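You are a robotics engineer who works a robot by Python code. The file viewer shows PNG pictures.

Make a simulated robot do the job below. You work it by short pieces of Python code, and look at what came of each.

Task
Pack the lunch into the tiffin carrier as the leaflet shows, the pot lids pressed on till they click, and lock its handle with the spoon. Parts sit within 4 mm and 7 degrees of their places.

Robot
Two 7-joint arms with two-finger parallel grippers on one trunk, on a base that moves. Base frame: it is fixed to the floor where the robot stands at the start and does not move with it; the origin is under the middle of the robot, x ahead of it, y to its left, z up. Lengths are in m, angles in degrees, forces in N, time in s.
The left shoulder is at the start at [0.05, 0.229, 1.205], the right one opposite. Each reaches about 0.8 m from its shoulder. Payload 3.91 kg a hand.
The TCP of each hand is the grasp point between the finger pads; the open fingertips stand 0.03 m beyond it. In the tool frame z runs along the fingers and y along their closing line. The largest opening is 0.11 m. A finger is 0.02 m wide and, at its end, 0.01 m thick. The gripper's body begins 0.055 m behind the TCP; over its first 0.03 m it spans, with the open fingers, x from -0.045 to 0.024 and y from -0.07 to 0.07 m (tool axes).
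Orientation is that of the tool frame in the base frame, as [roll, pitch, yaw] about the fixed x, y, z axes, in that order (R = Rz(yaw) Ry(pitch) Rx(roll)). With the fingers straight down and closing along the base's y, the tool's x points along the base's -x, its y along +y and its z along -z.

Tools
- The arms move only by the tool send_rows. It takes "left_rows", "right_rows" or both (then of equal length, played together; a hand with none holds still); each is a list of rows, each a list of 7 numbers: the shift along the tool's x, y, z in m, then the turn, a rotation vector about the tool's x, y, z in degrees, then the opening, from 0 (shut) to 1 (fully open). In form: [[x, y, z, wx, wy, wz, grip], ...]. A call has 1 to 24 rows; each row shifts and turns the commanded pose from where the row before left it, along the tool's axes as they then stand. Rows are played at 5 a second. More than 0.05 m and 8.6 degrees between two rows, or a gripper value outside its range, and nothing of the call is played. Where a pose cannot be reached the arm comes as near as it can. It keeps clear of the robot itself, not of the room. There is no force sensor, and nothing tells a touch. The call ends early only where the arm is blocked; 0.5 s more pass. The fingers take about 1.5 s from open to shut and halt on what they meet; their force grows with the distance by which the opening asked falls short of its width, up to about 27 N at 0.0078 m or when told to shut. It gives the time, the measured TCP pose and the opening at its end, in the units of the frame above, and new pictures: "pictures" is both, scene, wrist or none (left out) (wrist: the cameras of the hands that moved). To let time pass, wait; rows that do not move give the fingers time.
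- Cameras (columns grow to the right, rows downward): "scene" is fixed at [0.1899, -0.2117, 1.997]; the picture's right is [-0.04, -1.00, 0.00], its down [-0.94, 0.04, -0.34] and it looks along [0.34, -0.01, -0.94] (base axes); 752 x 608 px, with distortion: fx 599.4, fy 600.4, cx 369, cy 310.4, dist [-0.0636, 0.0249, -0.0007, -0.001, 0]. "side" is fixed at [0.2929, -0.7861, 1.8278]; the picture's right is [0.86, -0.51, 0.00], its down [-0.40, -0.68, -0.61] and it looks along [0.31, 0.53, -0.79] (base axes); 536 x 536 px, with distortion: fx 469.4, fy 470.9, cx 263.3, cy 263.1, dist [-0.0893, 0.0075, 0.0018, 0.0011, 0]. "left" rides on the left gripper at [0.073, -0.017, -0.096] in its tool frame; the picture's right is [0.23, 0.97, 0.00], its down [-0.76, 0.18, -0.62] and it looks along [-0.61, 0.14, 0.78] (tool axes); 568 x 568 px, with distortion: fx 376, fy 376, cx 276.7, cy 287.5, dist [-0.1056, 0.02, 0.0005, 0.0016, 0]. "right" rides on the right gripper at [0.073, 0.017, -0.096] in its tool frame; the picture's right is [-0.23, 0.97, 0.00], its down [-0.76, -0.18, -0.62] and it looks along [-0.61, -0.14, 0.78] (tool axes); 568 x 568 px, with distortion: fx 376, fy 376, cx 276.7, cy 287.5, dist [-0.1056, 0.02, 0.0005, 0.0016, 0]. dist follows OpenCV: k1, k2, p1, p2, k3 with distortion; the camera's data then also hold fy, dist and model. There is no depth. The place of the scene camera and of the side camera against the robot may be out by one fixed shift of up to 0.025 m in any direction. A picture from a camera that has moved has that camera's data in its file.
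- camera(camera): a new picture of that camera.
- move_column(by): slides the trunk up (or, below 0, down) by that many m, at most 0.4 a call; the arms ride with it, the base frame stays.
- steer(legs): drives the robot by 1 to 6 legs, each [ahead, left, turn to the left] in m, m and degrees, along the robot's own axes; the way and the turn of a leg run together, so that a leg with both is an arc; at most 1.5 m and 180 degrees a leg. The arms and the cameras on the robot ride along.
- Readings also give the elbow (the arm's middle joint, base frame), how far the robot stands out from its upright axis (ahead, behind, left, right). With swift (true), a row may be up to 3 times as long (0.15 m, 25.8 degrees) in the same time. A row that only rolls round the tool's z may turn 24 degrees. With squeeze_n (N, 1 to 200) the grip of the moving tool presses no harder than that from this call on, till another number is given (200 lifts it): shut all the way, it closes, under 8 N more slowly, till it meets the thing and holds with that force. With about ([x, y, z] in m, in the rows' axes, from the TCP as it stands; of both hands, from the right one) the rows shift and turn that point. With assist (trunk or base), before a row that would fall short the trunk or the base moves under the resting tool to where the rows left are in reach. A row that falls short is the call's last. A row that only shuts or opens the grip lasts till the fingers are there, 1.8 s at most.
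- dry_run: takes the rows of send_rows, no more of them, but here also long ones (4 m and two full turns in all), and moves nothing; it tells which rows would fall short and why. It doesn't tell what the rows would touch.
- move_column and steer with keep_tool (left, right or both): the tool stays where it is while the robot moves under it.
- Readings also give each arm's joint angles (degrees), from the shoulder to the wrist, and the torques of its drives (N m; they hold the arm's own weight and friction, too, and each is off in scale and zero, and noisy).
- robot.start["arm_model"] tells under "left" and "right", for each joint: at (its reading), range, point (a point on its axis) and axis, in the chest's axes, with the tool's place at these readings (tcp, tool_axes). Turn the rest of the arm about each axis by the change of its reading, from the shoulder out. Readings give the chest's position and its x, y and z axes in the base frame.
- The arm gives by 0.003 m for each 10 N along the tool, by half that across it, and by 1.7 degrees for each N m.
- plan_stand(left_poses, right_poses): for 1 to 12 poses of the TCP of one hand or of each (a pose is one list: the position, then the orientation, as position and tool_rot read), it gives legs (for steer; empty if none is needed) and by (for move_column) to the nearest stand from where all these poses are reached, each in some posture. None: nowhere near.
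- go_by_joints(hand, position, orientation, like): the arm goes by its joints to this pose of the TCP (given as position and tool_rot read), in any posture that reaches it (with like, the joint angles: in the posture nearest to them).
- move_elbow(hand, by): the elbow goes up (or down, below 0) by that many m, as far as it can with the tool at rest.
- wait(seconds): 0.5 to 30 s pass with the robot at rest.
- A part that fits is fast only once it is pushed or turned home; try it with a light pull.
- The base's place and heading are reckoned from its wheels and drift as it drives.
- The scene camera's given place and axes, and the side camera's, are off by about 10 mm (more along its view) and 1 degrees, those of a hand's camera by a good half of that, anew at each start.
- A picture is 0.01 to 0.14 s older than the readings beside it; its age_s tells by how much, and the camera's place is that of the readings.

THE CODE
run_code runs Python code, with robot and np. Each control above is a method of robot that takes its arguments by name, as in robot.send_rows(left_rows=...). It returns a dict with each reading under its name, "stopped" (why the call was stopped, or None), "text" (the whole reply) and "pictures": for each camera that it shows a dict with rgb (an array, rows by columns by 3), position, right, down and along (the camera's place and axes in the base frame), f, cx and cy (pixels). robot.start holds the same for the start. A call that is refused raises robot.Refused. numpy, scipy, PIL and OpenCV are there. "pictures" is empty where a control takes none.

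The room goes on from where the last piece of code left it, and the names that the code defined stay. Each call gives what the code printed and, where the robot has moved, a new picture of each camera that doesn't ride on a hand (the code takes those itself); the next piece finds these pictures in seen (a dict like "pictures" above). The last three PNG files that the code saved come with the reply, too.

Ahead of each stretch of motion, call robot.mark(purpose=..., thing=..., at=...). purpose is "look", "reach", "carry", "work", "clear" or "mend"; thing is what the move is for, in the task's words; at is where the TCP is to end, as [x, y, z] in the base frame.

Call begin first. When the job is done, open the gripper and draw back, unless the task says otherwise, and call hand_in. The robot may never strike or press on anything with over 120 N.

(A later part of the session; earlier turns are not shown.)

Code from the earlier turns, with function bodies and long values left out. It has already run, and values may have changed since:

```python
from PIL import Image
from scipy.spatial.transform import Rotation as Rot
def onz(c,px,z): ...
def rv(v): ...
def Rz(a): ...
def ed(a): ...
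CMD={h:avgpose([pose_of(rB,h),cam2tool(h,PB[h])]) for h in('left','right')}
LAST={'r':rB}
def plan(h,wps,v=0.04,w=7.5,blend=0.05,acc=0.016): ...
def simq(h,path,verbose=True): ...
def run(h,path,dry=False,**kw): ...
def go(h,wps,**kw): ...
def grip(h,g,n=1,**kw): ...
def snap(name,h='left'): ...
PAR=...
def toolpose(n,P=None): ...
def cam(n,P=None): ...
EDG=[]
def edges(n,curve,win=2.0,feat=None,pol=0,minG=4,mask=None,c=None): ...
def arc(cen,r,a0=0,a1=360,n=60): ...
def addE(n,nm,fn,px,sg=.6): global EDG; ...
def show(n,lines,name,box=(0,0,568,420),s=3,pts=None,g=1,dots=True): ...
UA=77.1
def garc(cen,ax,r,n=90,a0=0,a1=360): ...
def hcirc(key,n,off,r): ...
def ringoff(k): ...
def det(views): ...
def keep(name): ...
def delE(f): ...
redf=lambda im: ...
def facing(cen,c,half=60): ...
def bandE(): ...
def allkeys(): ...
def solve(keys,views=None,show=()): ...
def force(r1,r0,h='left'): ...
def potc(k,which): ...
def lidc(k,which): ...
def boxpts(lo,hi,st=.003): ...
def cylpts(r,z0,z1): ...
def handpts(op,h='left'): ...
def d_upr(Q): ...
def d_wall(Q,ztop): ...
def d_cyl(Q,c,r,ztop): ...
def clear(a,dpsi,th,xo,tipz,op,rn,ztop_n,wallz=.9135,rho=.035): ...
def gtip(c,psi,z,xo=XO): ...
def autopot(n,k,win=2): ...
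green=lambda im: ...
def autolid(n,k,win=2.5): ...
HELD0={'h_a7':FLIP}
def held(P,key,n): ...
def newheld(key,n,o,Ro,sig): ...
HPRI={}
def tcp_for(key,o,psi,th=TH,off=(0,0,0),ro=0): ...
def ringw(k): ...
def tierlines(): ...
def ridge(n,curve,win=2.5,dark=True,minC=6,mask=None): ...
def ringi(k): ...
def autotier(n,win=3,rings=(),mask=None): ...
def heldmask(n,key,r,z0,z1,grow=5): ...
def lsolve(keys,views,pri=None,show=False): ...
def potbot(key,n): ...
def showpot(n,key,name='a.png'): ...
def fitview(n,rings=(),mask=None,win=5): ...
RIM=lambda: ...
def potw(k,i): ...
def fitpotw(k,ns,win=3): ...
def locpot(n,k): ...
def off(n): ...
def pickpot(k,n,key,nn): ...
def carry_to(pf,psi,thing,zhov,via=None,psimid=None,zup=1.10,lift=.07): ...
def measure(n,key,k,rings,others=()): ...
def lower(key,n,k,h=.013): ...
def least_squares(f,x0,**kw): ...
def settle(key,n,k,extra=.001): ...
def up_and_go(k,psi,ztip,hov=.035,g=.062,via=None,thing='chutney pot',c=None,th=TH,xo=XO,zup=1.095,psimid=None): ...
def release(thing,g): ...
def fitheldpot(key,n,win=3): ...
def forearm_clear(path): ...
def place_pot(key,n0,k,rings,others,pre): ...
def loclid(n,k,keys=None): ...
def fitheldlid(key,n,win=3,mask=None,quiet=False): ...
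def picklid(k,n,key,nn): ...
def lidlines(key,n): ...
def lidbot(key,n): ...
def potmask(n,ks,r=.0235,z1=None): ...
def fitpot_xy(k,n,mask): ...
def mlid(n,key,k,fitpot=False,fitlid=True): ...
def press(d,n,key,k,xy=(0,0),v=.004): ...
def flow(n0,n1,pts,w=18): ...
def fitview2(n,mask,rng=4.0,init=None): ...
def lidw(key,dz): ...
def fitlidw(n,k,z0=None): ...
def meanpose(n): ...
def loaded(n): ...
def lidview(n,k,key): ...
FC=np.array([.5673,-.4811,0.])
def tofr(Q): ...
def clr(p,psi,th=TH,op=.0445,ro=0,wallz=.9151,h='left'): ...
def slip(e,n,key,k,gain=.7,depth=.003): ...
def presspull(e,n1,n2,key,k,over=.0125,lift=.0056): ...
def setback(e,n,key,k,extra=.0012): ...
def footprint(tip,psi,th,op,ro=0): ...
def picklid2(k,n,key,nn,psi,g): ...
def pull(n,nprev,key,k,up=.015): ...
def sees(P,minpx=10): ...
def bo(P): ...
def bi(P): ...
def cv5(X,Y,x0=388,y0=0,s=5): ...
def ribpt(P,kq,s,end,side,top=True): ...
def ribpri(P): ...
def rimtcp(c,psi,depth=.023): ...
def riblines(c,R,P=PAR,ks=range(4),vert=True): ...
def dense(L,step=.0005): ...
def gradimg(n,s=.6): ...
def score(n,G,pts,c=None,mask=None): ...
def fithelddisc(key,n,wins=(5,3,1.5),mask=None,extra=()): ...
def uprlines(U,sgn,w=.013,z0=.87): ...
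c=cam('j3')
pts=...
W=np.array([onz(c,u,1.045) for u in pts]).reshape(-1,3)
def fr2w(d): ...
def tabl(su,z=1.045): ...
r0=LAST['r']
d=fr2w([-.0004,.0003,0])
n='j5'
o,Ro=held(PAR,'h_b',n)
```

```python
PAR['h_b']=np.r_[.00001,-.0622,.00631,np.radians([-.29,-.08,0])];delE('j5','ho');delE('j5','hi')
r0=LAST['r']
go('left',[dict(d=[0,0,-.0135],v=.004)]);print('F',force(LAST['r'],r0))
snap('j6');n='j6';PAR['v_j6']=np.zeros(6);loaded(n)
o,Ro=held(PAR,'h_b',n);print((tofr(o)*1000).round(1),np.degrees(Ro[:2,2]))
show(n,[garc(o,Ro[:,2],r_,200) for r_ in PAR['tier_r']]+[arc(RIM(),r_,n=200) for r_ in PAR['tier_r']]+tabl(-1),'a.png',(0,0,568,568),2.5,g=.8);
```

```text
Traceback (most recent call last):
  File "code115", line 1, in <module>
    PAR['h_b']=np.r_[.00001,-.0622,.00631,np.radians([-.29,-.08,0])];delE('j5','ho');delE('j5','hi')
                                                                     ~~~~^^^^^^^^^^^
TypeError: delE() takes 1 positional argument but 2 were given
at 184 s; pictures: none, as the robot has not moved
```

```python
def rmE(n,*nms): EDG[:]=[e_ for e_ in EDG if not(e_[0]==n and (not nms or e_[1] in nms))]
rmE('j5')
r0=LAST['r']
go('left',[dict(d=[0,0,-.0135],v=.004)]);print('F',force(LAST['r'],r0))
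snap('j6');n='j6';PAR['v_j6']=np.zeros(6);loaded(n)
o,Ro=held(PAR,'h_b',n);print((tofr(o)*1000).round(1),np.degrees(Ro[:2,2]))
show(n,[garc(o,Ro[:,2],r_,200) for r_ in PAR['tier_r']]+[arc(RIM(),r_,n=200) for r_ in PAR['tier_r']]+tabl(-1),'a.png',(0,0,568,568),3,g=.8);
```

```text
t=185.0 read-cmd [-0.98 -1.08  3.8  -0.08 -0.05  0.2 ] open 0.0036 q [93.8, 1.4, -105.6, 65.2, -80.1, 77.6, 42.8] chestz 1.2026 ["left joints allow a turn about the tool's z of: [210.0, -130.0]"]
F [ 1.3 -2.5 -0.1]
j6 cam-cmd [-0.18 -1.18  3.91 -0.12 -0.3   0.23]
[[  1.    0.2 960.8]] [0.06420281 0.04451341]
at 185 s; pictures: scene, side, a.png
```

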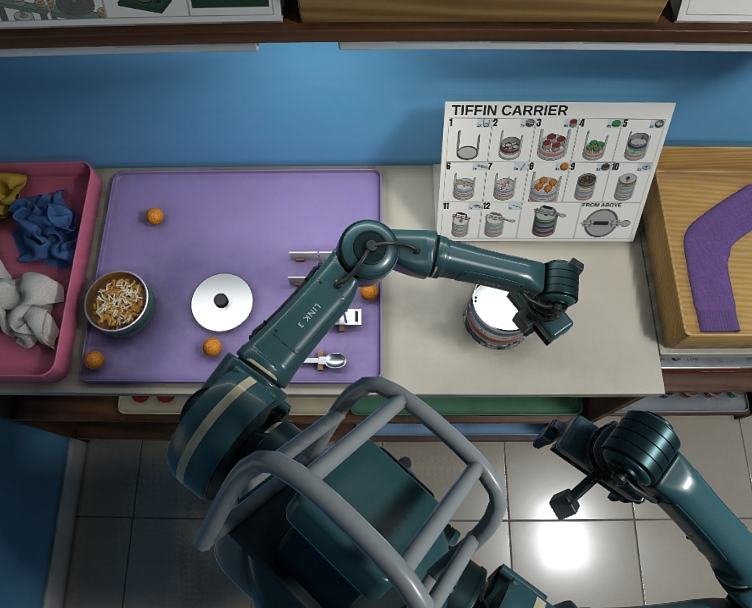

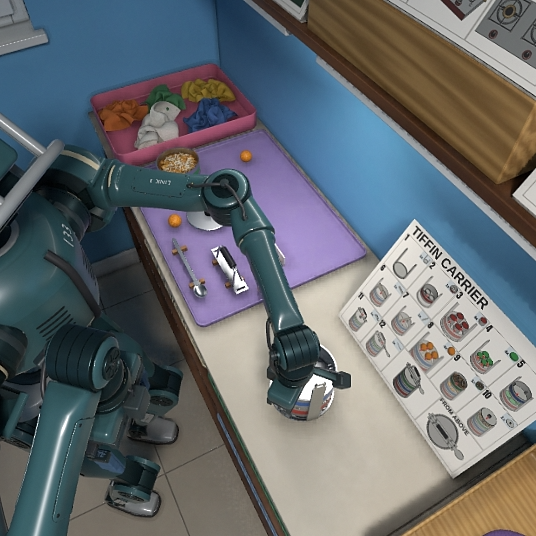

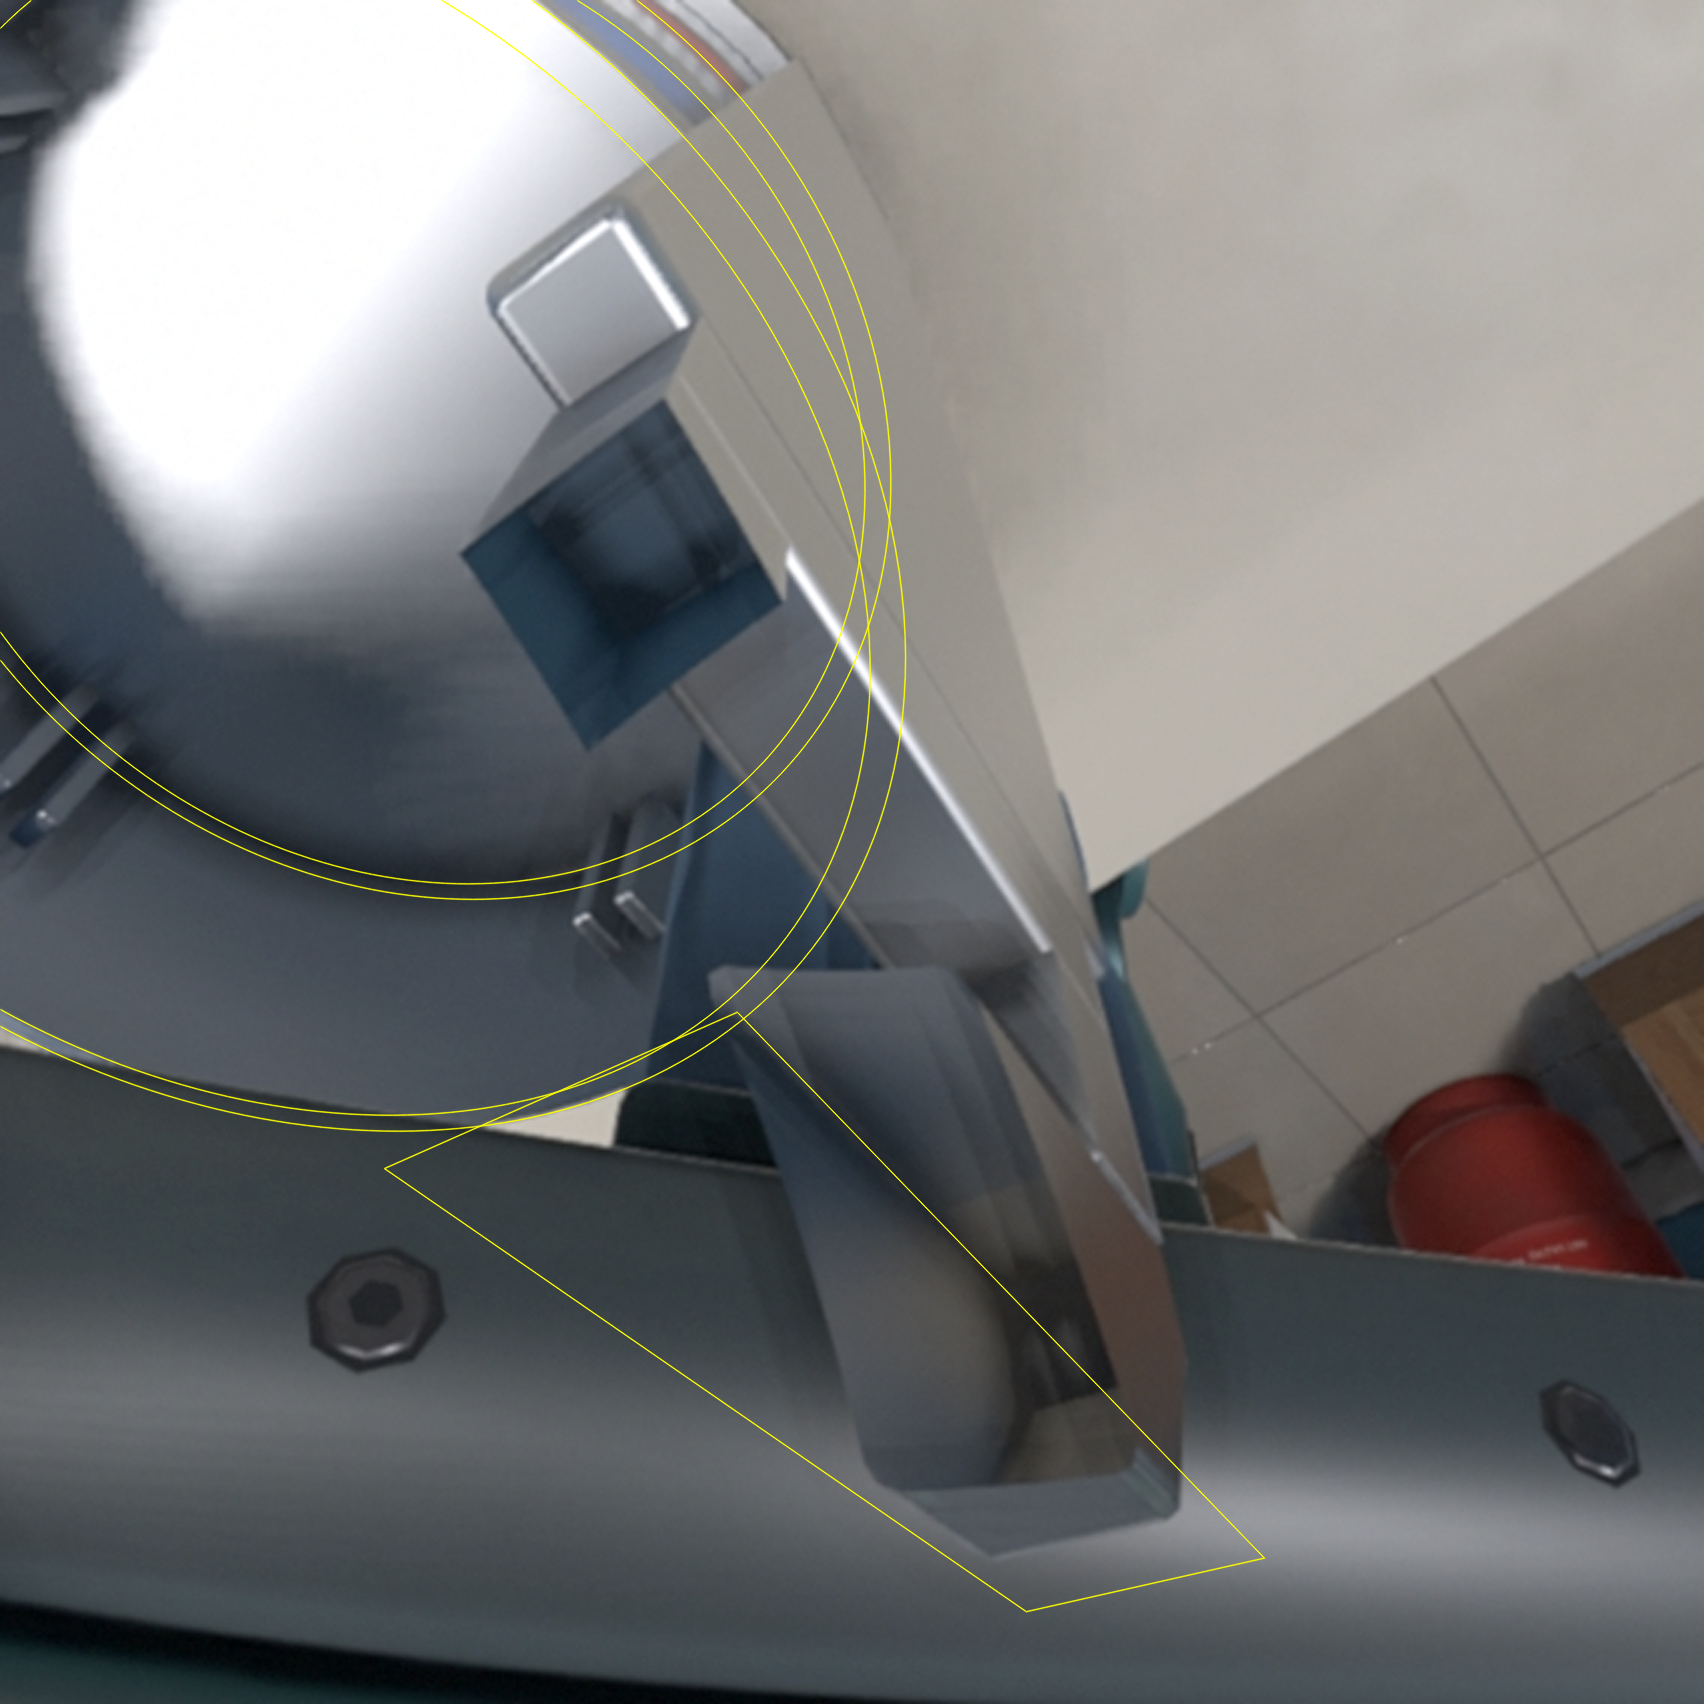

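```python
print({k_:PAR['P_'+k_].round(4) for k_ in('dAl','dAr','dAs','dBl','dBr')})
cA=(PAR['P_dAl']+PAR['P_dAr'])/2;psi=268.
pe=np.r_[(cA+.012*ed(psi))[:2],cA[2]+.03-.014]
robot.mark(purpose='clear',thing='blue tier',at=list(map(float,CMD['left'][0]*[1,1,0]+[0,0,1.095])));grip('left',.022)
p0=CMD['left'][0]
wps=[dict(p=np.r_[p0[:2],p0[2]+.03],v=.02),dict(p=np.r_[p0[:2],1.10],v=.04,b=.016),dict(p=np.r_[.60,-.30,1.105],psi=284,g=.03,b=.06),dict(p=pe+[0,0,.09],psi=psi,b=.04),dict(p=pe+[0,0,.034],v=.025)]
path=plan('left',wps,v=.047,w=8.3,acc=.02);Q=simq('left',path);print(np.min([clr(k_[:3],k_[3],0,.03,wallz=0)[:3] for k_ in path],0))
robot.mark(purpose='reach',thing='divider',at=list(map(float,pe)))
run('left',path);snap('k0');PAR['v_k0']=np.zeros(6)
show('k0',[np.array([PAR['P_dAl'],PAR['P_dAr']]),np.array([PAR['P_dBl'],PAR['P_dBr']])],'a.png',(0,0,568,450),3,g=.8);
```

```text
{'dAl': array([ 0.7081, -0.0632,  0.9008]), 'dAr': array([ 0.7038, -0.1821,  0.9006]), 'dAs': array([ 0.7061, -0.1232,  0.9007]), 'dBl': array([ 0.6534, -0.0615,  0.9009]), 'dBr': array([ 0.6491, -0.1801,  0.9008])}
t=185.5 read-cmd [ 0.42 -0.68  1.6   0.03  0.14  0.1 ] open 0.0217 q [93.5, 1.5, -105.5, 64.9, -80.0, 77.6, 42.5] chestz 1.2026 ["left joints allow a turn about the tool's z of: [210.0, -130.0]"]
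rows 16 err 0.0 minmargin [ 61.  25.  38.  37.  73.  24. 130.] end [  96.   71. -109.  102.  -91.   76.  -23.]
[27.  14.1 34.6]
t=189.1 read-cmd [ 0.56 -1.95  1.68  0.    0.1  -0.1 ] open 0.0299 q [94.3, 70.9, -106.8, 102.1, -91.4, 77.3, -22.5] chestz 1.206 ["left joints allow a turn about the tool's z of: [150.0, -190.0]"]
k0 cam-cmd [-0.31 -1.33  0.58 -0.01  0.09  0.06]
at 189 s; pictures: scene, side, a.png
```

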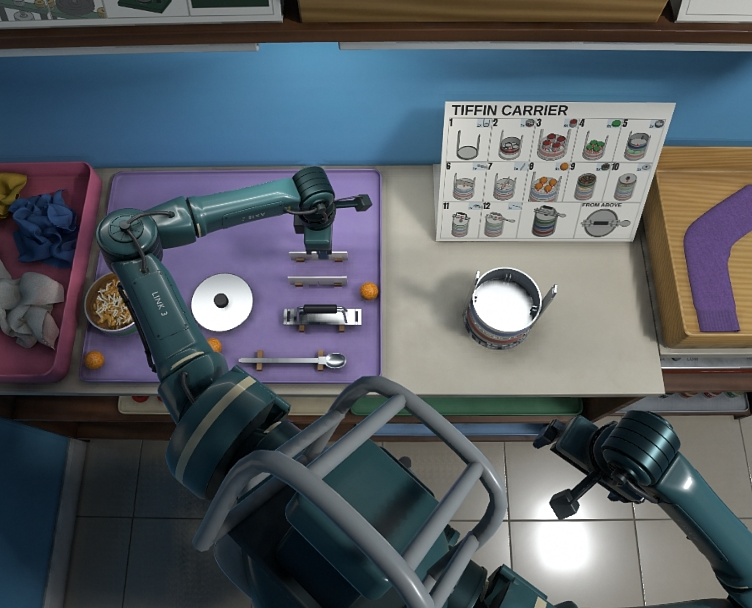

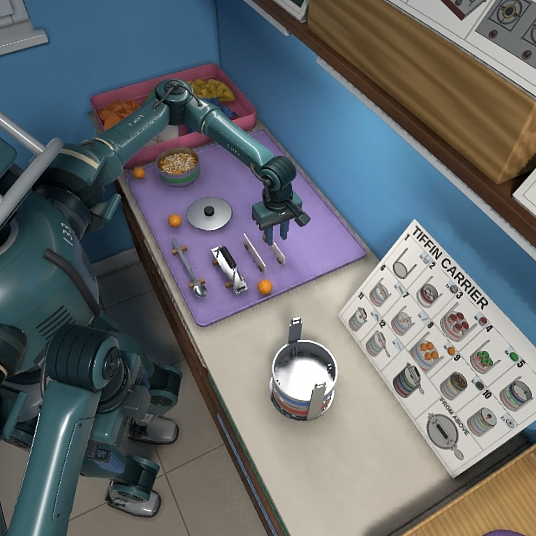

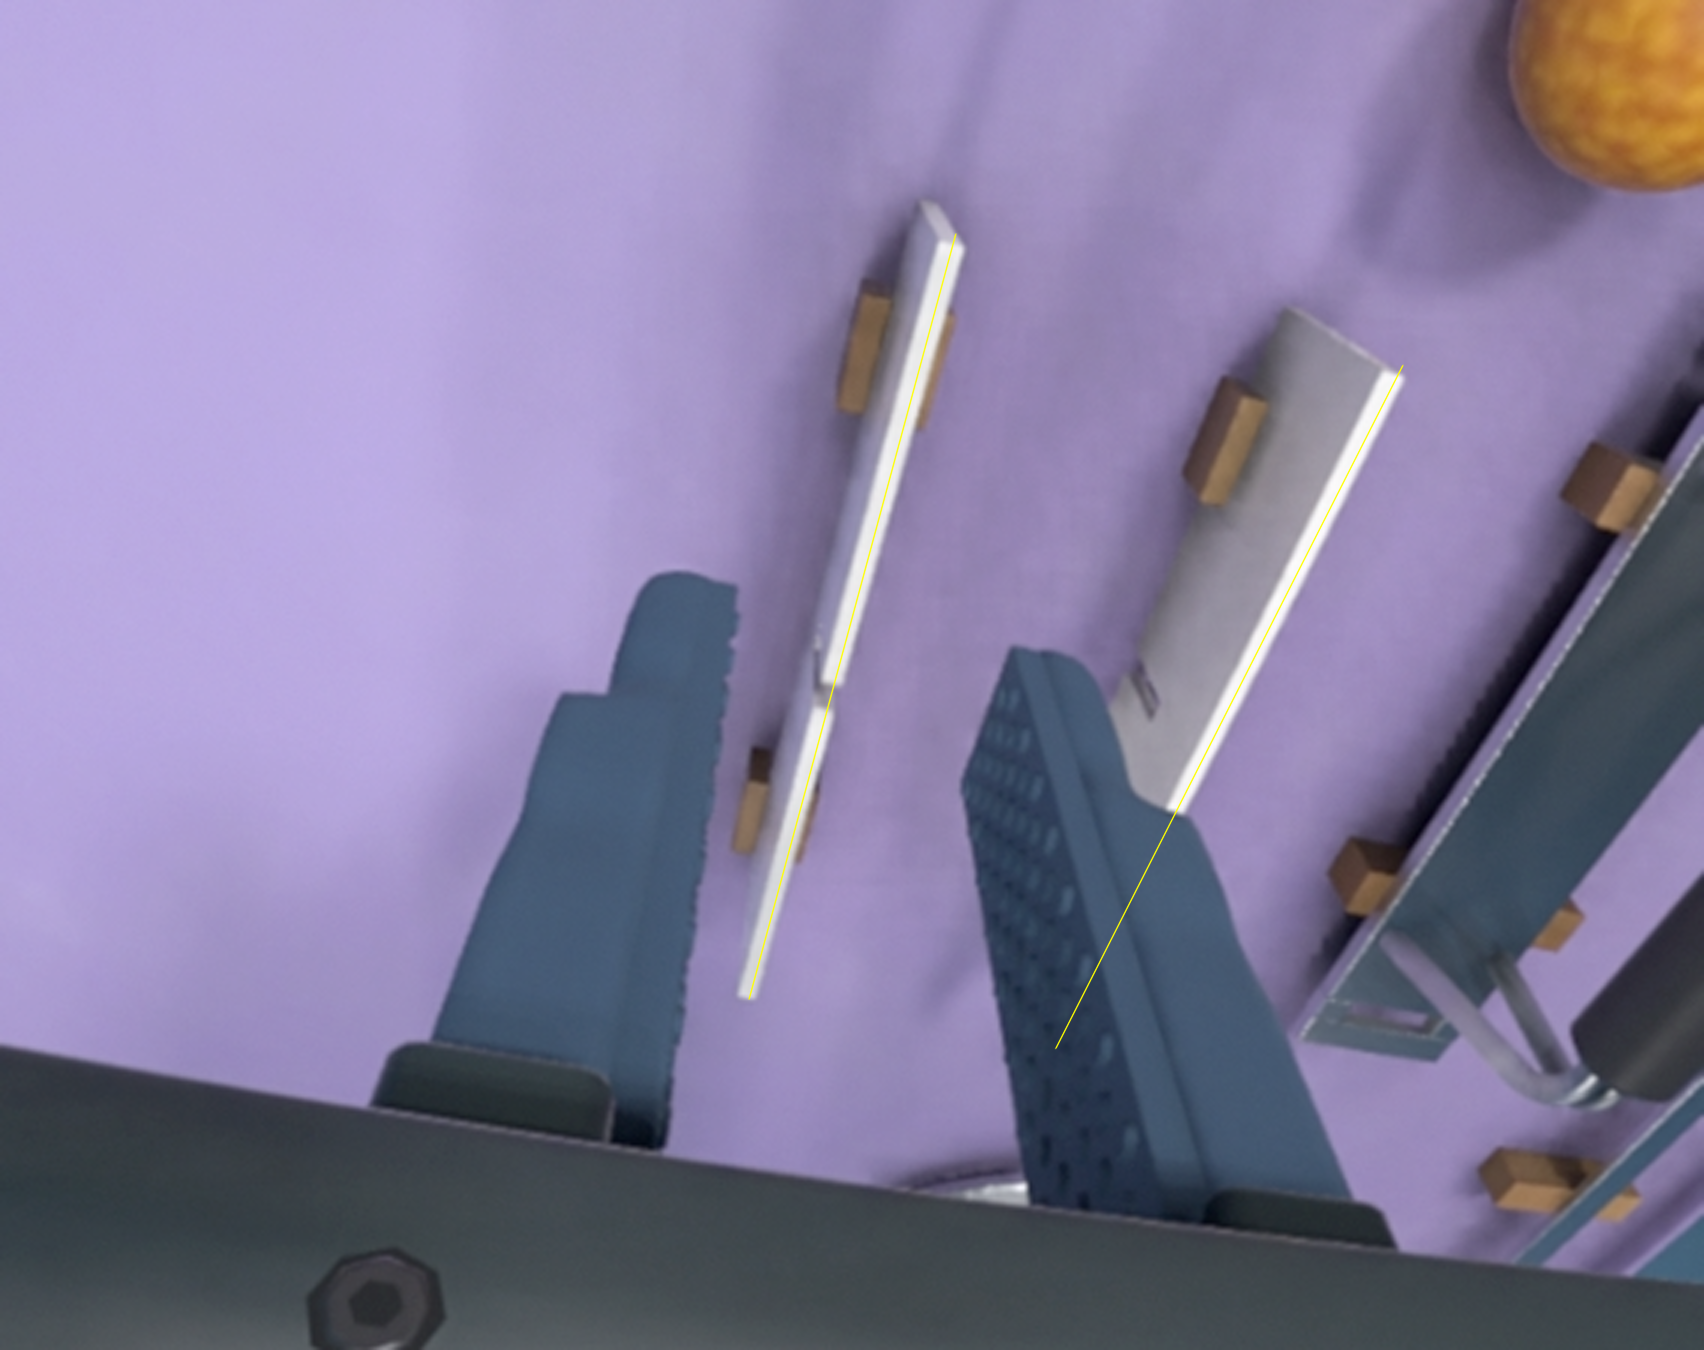

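```python
keep('k0')
def line_res(get):
    def fn(P,c,d):
        A,B=get(P);nn=np.cross(A-c['position'],B-c['position']);nn/=np.linalg.norm(nn);return (d@nn)/np.linalg.norm(d,axis=1)*c['f']
    return fn
def seg(A,B,n=12,m=.08): return np.linspace(A+(B-A)*m,B-(B-A)*m,n)
def addL(n,nm,get,win,npts=12,m=.08,mask=None,feat=None,minG=6,sg=None,pol=0):
    px=edges(n,seg(*get(PAR),npts,m),win,feat,pol=pol,mask=mask,minG=minG);rmE(n,nm)
    if len(px)>=2: addE(n,nm,line_res(get),px) if sg is None else addE(n,nm,line_res(get),px,sg)
    return len(px)
PAR['div']=np.array([.0592,.0015,.0022]);PAR['divh']=np.array([.0352])
PAR['dA']=np.r_[cA,np.radians(268.)];cB=(PAR['P_dBl']+PAR['P_dBr'])/2;PAR['dB']=np.r_[cB,np.radians(268.)]
def wpose(key): return lambda P:(P[key][:3],rv(np.array([0,0,P[key][3]])))
def divseg(pose,a,b):
    def get(P):
        o,R=pose(P);L,t,s=P['div'];h=P['divh'][0];f=lambda q:o+R@np.array([q[0]*L+q[3]*s,q[1]*t,-q[2]*h]);return f(a),f(b)
    return get
def divedges(n,pre,pose,win,slot=True,mask=None):
    for sy in(-1,1):
        addL(n,pre+'n%d'%sy,divseg(pose,(1,sy,0,0),(0,sy,0,1)),win,16,mask=mask);addL(n,pre+'f%d'%sy,divseg(pose,(-1,sy,0,0),(0,sy,0,-1)),win,12,mask=mask)
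    for nm,a in[('e1',(1,0)),('e-1',(-1,0))]+([('s1',(0,1)),('s-1',(0,-1))] if slot else []):
        addL(n,pre+nm,divseg(pose,(a[0],-1,0,a[1]),(a[0],1,0,a[1])),win*1.5,3,.35,mask=mask)
def divlines(o,R):
    L,t,s=PAR['div'];h=PAR['divh'][0];f=lambda q:np.array(q)@R.T+o
    return [f([[L,t,0],[L,-t,0],[-L,-t,0],[-L,t,0],[L,t,0],[L,t,-h],[L,-t,-h],[L,-t,0]]),f([[L,-t,-h],[-L,-t,-h],[-L,-t,0]]),f([[s,t,0],[s,-t,0]]),f([[-s,t,0],[-s,-t,0]])]
views=['k0','a4','a5']
for w in(2.2,1.5,1.25):
    for n in views: divedges(n,'A',wpose('dA'),w);divedges(n,'B',wpose('dB'),w,False)
    lsolve(['dA','dB','div','v_k0'],views,show=True)
print(np.degrees(PAR['dA'][3]),np.degrees(PAR['dB'][3]))
ims=[show(n,divlines(*wpose('dA')(PAR))+divlines(*wpose('dB')(PAR)),None,b,4,g=.8) for n,b in(('k0',(230,40,490,360)),('a5',(368,30,568,350)))]
Image.fromarray(np.hstack(ims)).save('a.png')
```

```text
dA [ 706.49 -122.91  901.24 4673.96] +- [0.14 0.14 0.19 1.1 ]
dB [ 651.61 -120.52  901.02 4674.79] +- [0.31 0.24 0.34 2.  ]
div [59.2   1.51  2.03] +- [0.16 0.02 0.1 ]
v_k0 [ 0.3  -0.84  1.37 -0.36 -0.03  0.26] +- [0.16 0.2  0.39 1.2  1.19 1.  ]
dA [ 706.49 -122.9   901.25 4673.9 ] +- [0.14 0.14 0.19 1.1 ]
dB [ 651.64 -120.5   901.04 4674.74] +- [0.3  0.23 0.32 2.01]
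div [59.2   1.51  2.02] +- [0.16 0.02 0.1 ]
v_k0 [ 0.31 -0.84  1.37 -0.37 -0.05  0.19] +- [0.16 0.2  0.39 1.2  1.19 0.99]
dA [ 706.49 -122.9   901.25 4673.9 ] +- [0.14 0.14 0.19 1.1 ]
dB [ 651.64 -120.5   901.04 4674.76] +- [0.3  0.23 0.32 2.01]
div [59.2   1.51  2.02] +- [0.16 0.02 0.1 ]
v_k0 [ 0.31 -0.84  1.38 -0.37 -0.05  0.19] +- [0.16 0.2  0.39 1.2  1.19 0.99]
267.7949433751051 267.84410909091474
at 189 s; pictures: a.png
```

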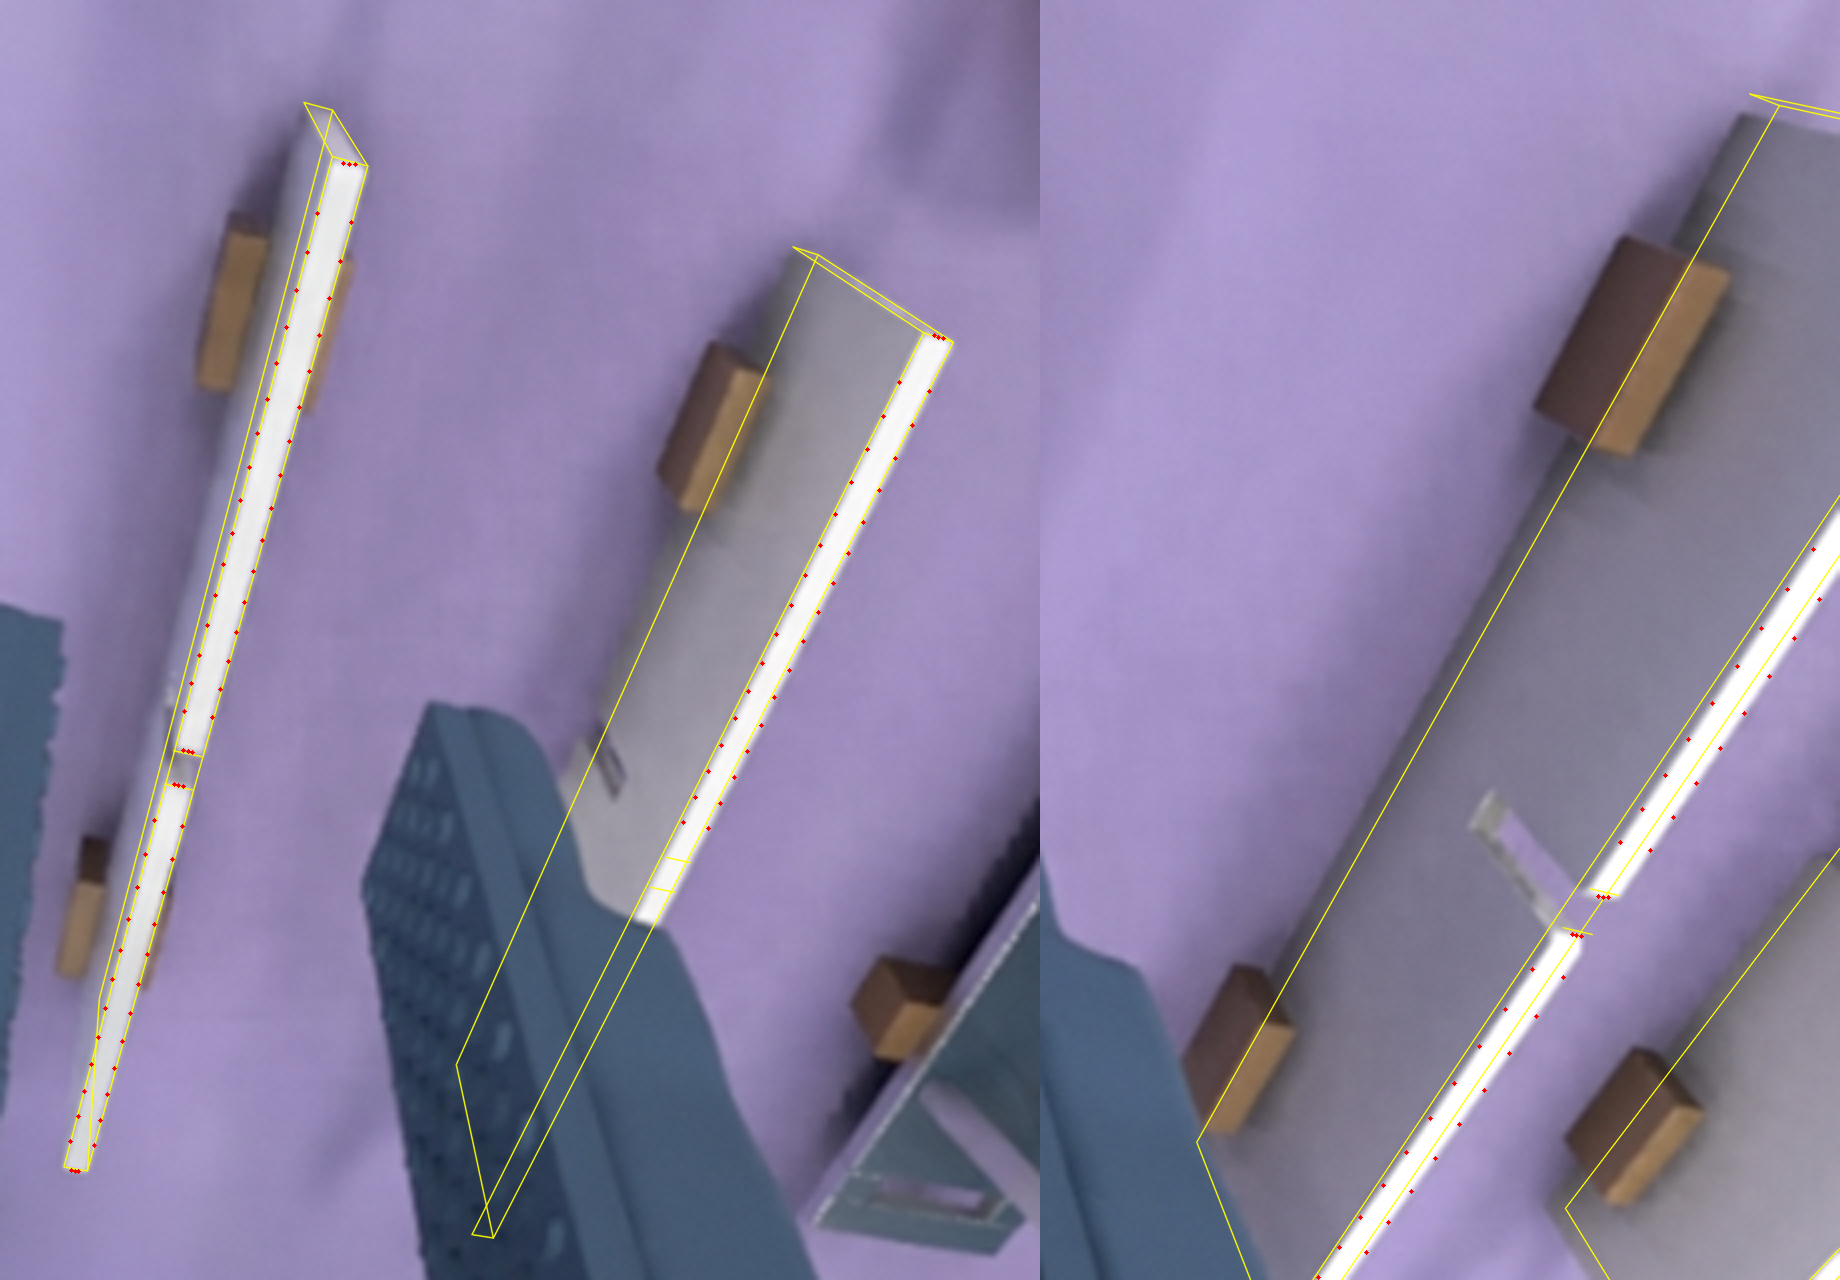

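```python
psi=267.8;pe=np.r_[(PAR['dA'][:3]+.012*ed(psi))[:2],PAR['dA'][2]+.03-.014]+off('k0')
r0=LAST['r'];go('left',[dict(p=pe,psi=psi,g=.016,v=.011)]);print('F',force(LAST['r'],r0))
snap('k1');n='k1';PAR['v_k1']=PAR['v_k0'].copy()
for w in(4,2,1.25):
    divedges(n,'A',wpose('dA'),w);divedges(n,'B',wpose('dB'),w,False);lsolve(['v_k1'],[n],show=True)
p,R=toolpose(n);print(((PAR['dA'][:3]-p)@R*1000).round(2),np.degrees(np.arctan2(R[1,0],R[0,0]))%360)
show(n,divlines(*wpose('dA')(PAR))+divlines(*wpose('dB')(PAR)),'a.png',(150,0,568,420),3,g=.8);
```

```text
t=190.3 read-cmd [-1.74 -0.74  1.58  0.01  0.2   0.2 ] open 0.0156 q [93.4, 69.7, -111.9, 100.9, -92.4, 71.6, -22.3] chestz 1.203 ["left joints allow a turn about the tool's z of: [150.0, -190.0]"]
F [-2.   1.6  1.8]
k1 cam-cmd [-0.51 -1.7   1.9  -0.07  0.03  0.18]
v_k1 [-0.45 -0.62  1.92  0.39 -0.45  1.1 ] +- [0.05 0.09 0.13 1.18 1.18 1.09]
v_k1 [-0.43 -0.65  1.89  0.28 -0.13  0.59] +- [0.06 0.11 0.13 1.16 1.15 1.03]
v_k1 [-0.43 -0.65  1.89  0.29 -0.13  0.6 ] +- [0.06 0.11 0.13 1.16 1.15 1.03]
[-11.58  -1.64  16.92] 267.9612583845078
at 190 s; pictures: scene, side, a.png
```

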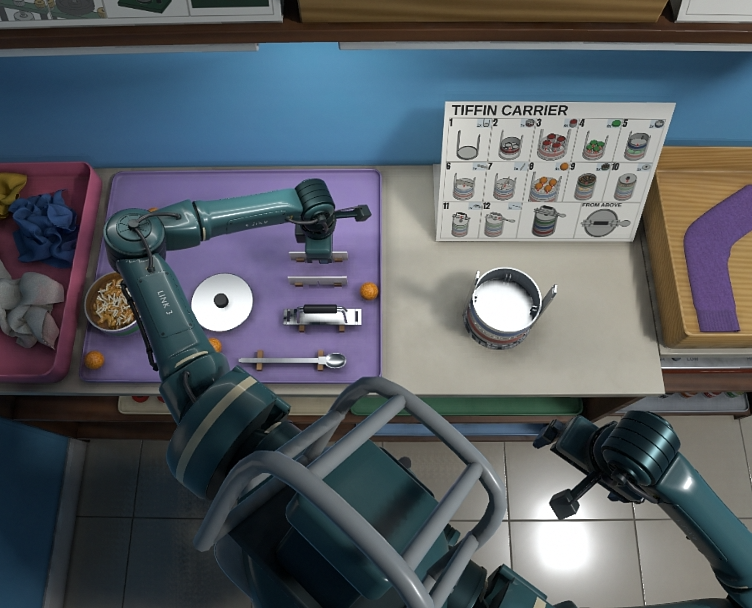

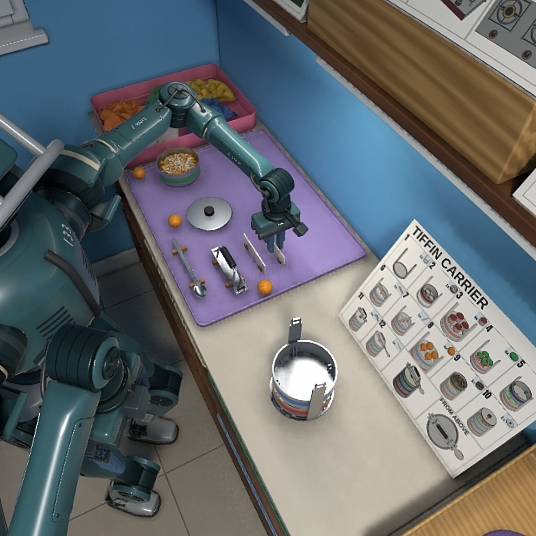

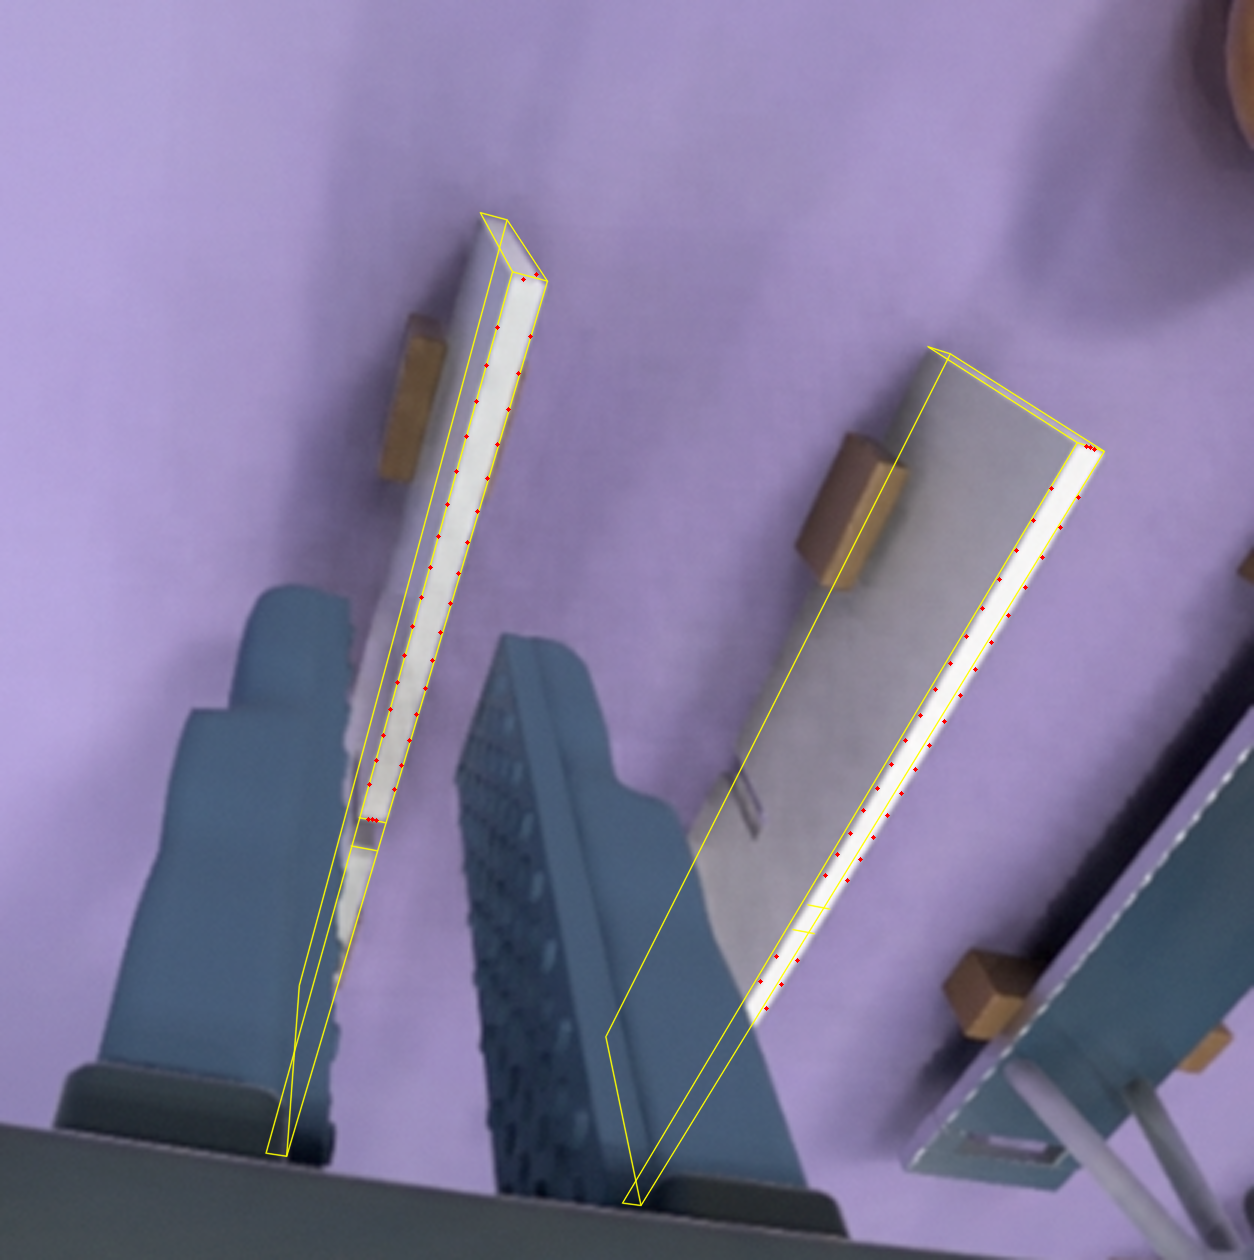

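```python
p0=CMD['left'][0]+R[:,1]*-.0012
run('left',np.array([np.r_[p0,psi,0,0,.012],np.r_[p0,psi,0,0,0]]))
snap('k2');n='k2';PAR['v_k2']=PAR['v_k1'].copy()
for w in(4,2,1.25): divedges(n,'B',wpose('dB'),w,False);lsolve(['v_k2'],[n])
newheld('h_dA',n,PAR['dA'][:3],Rz(np.degrees(PAR['dA'][3])),[.001,.0005,.001,.003,.004,.004]);print(PAR['h_dA']*1000,np.degrees(Rot.from_matrix(HELD0['h_dA']@np.diag([1,-1,-1])).as_rotvec()))
HELD0['h_dA']=HELD0['h_dA']
def hpose(key,n): return lambda P:held(P,key,n)
def fithelddiv(key,n,wins=(3,1.5,1.25),slot=False):
    for w in wins: divedges(n,'H',hpose(key,n),w,slot);lsolve([key],[n])
    print(key,(PAR[key][:3]*1000).round(2),np.degrees(PAR[key][3:]).round(2));det([n])
fithelddiv('h_dA',n)
show(n,divlines(*held(PAR,'h_dA',n)),'a.png',(180,0,420,300),5,g=.8);
```

```text
t=191.4 read-cmd [-2.34 -1.8   0.88  0.    0.1   0.1 ] open 0.0017 q [93.3, 69.4, -111.9, 100.6, -92.5, 71.4, -22.3] chestz 1.203 ["left joints allow a turn about the tool's z of: [150.0, -190.0]"]
k2 cam-cmd [-2.39 -2.14  0.    0.01  0.02  0.25]
[-12.44084818  -1.62957725  14.73284704   0.           0.           0.        ] [0.0469424  0.02136786 0.15444819]
h_dA [-12.33  -1.63  14.75] [-0. -0.  0.]
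k2 Bn-1 16 mean 0.04 rms 0.07
k2 Bf-1 7 mean -0.16 rms 0.17
k2 Bn1 16 mean -0.08 rms 0.09
k2 Bf1 6 mean 0.04 rms 0.06
k2 Be1 3 mean -0.05 rms 0.05
k2 He1 2 mean 0.01 rms 0.22
at 191 s; pictures: scene, side, a.png
```

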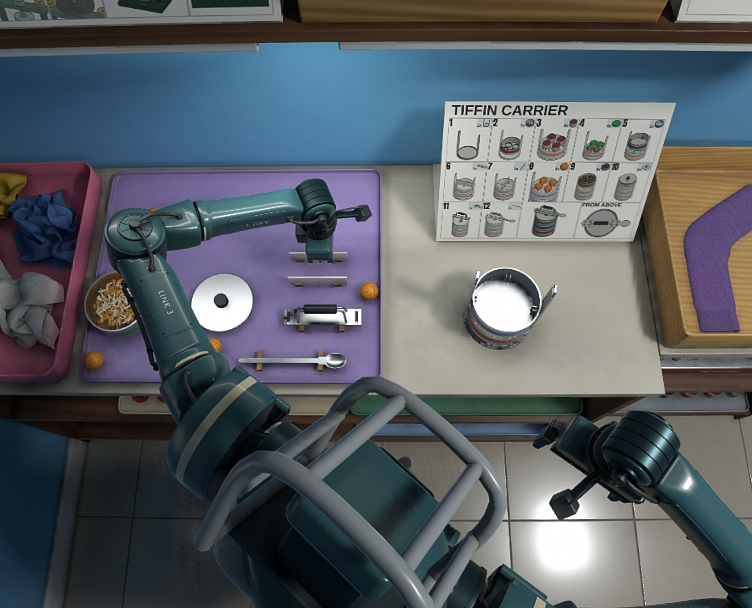

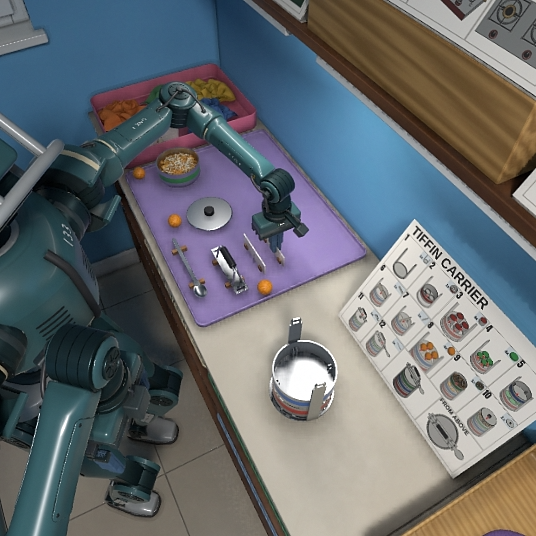

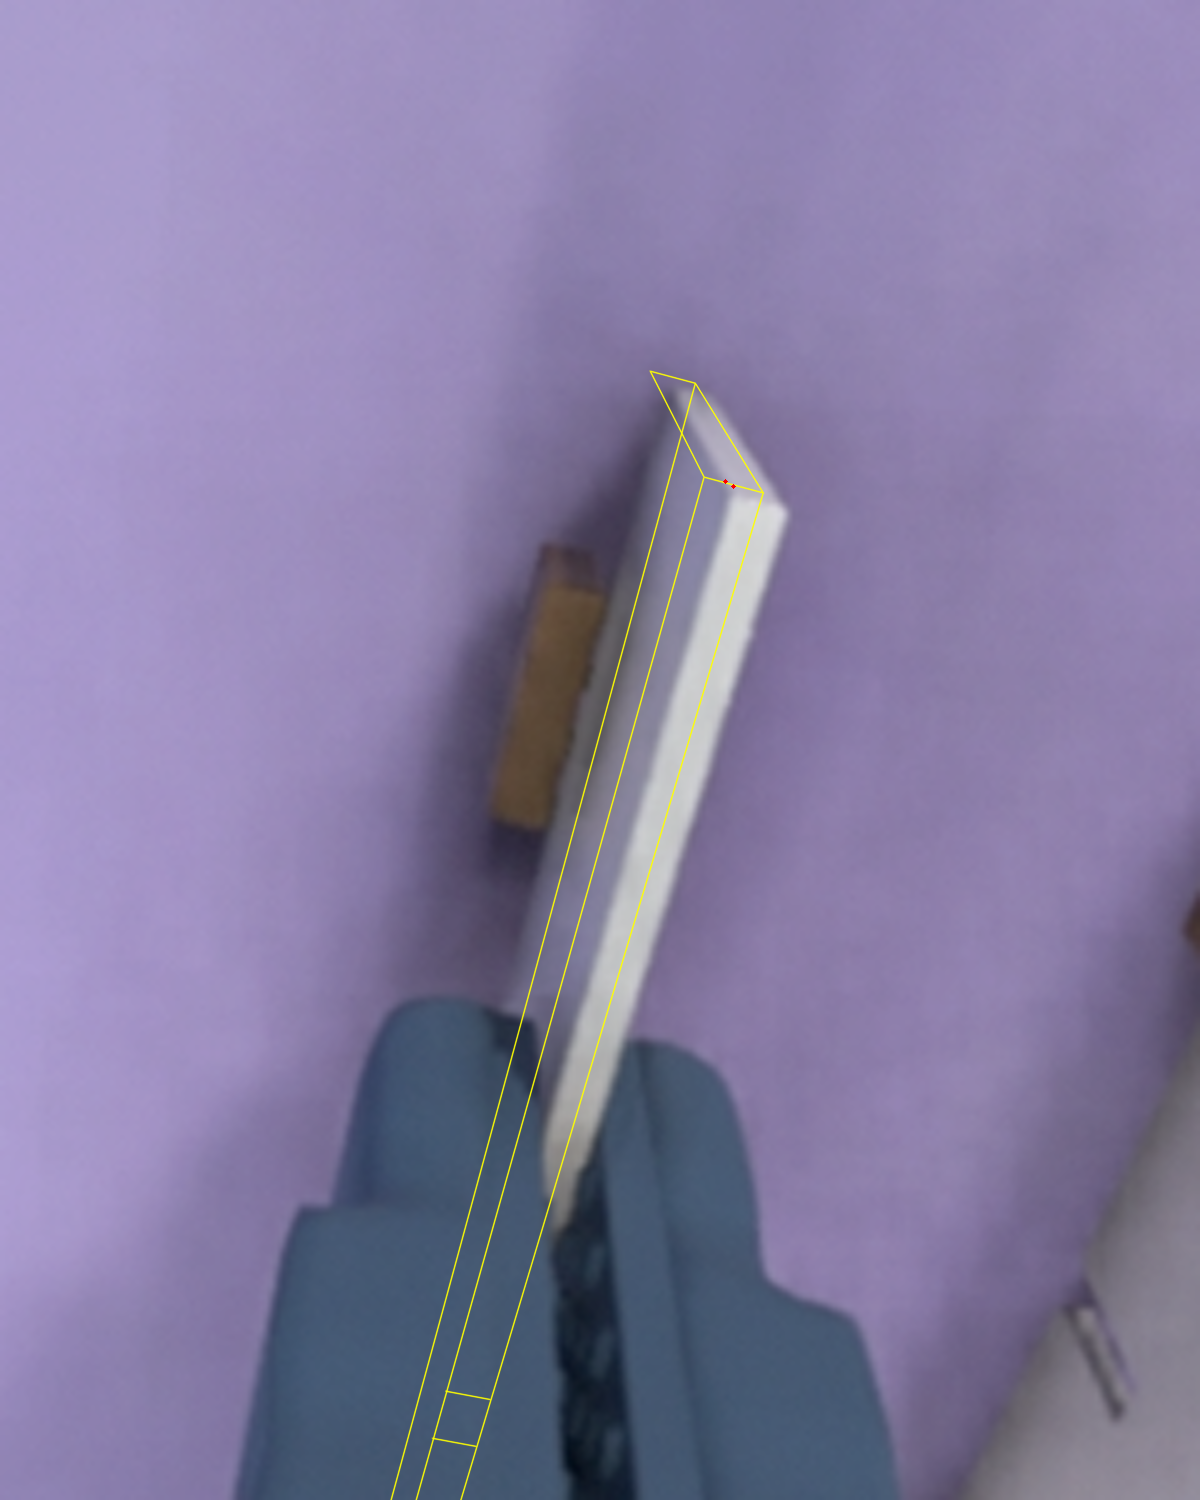

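```python
HELD0['h_dA']=np.diag([1.,-1,-1]);PAR['h_dA']=np.array([-.012,0,.0155,0,0,0]);HPRI['h_dA']=(PAR['h_dA'].copy(),np.array([.001,.0002,.001,.002,.004,.003]))
fithelddiv('h_dA','k2',(2.5,1.5,1.25))
psi=257.1;BLUE=np.array([.5675,-.4807,.9610]);DTOP=BLUE[2]-.0455+.0355
pf=tcp_for('h_dA',np.r_[BLUE[:2],DTOP],psi,th=0);print(pf,clr(pf,psi,0,.003,wallz=.961))
robot.mark(purpose='carry',thing='divider',at=list(map(float,pf)))
path=plan('left',[dict(d=[0,0,.03],v=.014),dict(d=[0,0,.06],v=.04,b=.03),dict(p=np.r_[.63,-.28,1.125],psi=261,b=.06),dict(p=np.r_[pf[:2],1.122],psi=psi,b=.016),dict(p=pf+[0,0,.054],v=.025)],v=.047,w=8.3,acc=.02)
simq('left',path);print(path[:,:3].round(3))
run('left',path);snap('k3');n='k3';PAR['v_k3']=np.zeros(6);fithelddiv('h_dA',n,(2,1.5,1.25))
PAR['blue2']=BLUE.copy();PAR['byaw2']=np.array([np.radians(77.1)])
show(n,divlines(*held(PAR,'h_dA',n))+[arc(PAR['blue2'],r_,n=200) for r_ in PAR['tier_r']]+riblines(PAR['blue2'],Rz(77.1)),'a.png',(0,0,568,450),3,g=.8);
```

```text
h_dA [-11.7    0.1   15.68] [0.   0.   0.08]
k2 Bn-1 16 mean 0.04 rms 0.07
k2 Bf-1 7 mean -0.16 rms 0.17
k2 Bn1 16 mean -0.08 rms 0.09
k2 Bf1 6 mean 0.04 rms 0.06
k2 Be1 3 mean -0.05 rms 0.05
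k2 Hn-1 8 mean 0.24 rms 0.26
k2 Hn1 8 mean -0.27 rms 0.27
k2 He1 2 mean 0.03 rms 0.65
[ 0.56498829 -0.49212343  0.96667954] [44.2 29.7 19.3 35. ]
rows 17 err 0.0 minmargin [ 59.  30.  36.  39.  72.  22. 149.] end [  99.    7. -104.   65.  -77.   82.   -9.]
[[ 0.707 -0.133  0.93 ]
 [ 0.707 -0.133  0.953]
 [ 0.706 -0.134  0.989]
 [ 0.695 -0.155  1.023]
 [ 0.678 -0.188  1.05 ]
 [ 0.661 -0.22   1.076]
 [ 0.645 -0.253  1.101]
 [ 0.628 -0.291  1.118]
 [ 0.614 -0.333  1.124]
 [ 0.601 -0.376  1.124]
 [ 0.587 -0.419  1.123]
 [ 0.574 -0.462  1.122]
 [ 0.565 -0.492  1.111]
 [ 0.565 -0.492  1.087]
 [ 0.565 -0.492  1.063]
 [ 0.565 -0.492  1.039]
 [ 0.565 -0.492  1.021]]
t=195.3 read-cmd [-2.49 -2.08  3.12  0.12  0.08  0.3 ] open 0.0017 q [97.6, 7.4, -101.3, 64.6, -78.6, 84.0, -8.4] chestz 1.2035 ["left joints allow a turn about the tool's z of: [160.0, -180.0]"]
k3 cam-cmd [-2.38 -2.03  1.92 -0.    0.11  0.33]
h_dA [-12.41   0.1   15.75] [ 0.   -0.01  0.04]
k3 Hn-1 8 mean 0.31 rms 0.34
k3 Hn1 7 mean -0.4 rms 0.4
k3 He1 3 mean -0.01 rms 0.08
at 195 s; pictures: scene, side, a.png
```

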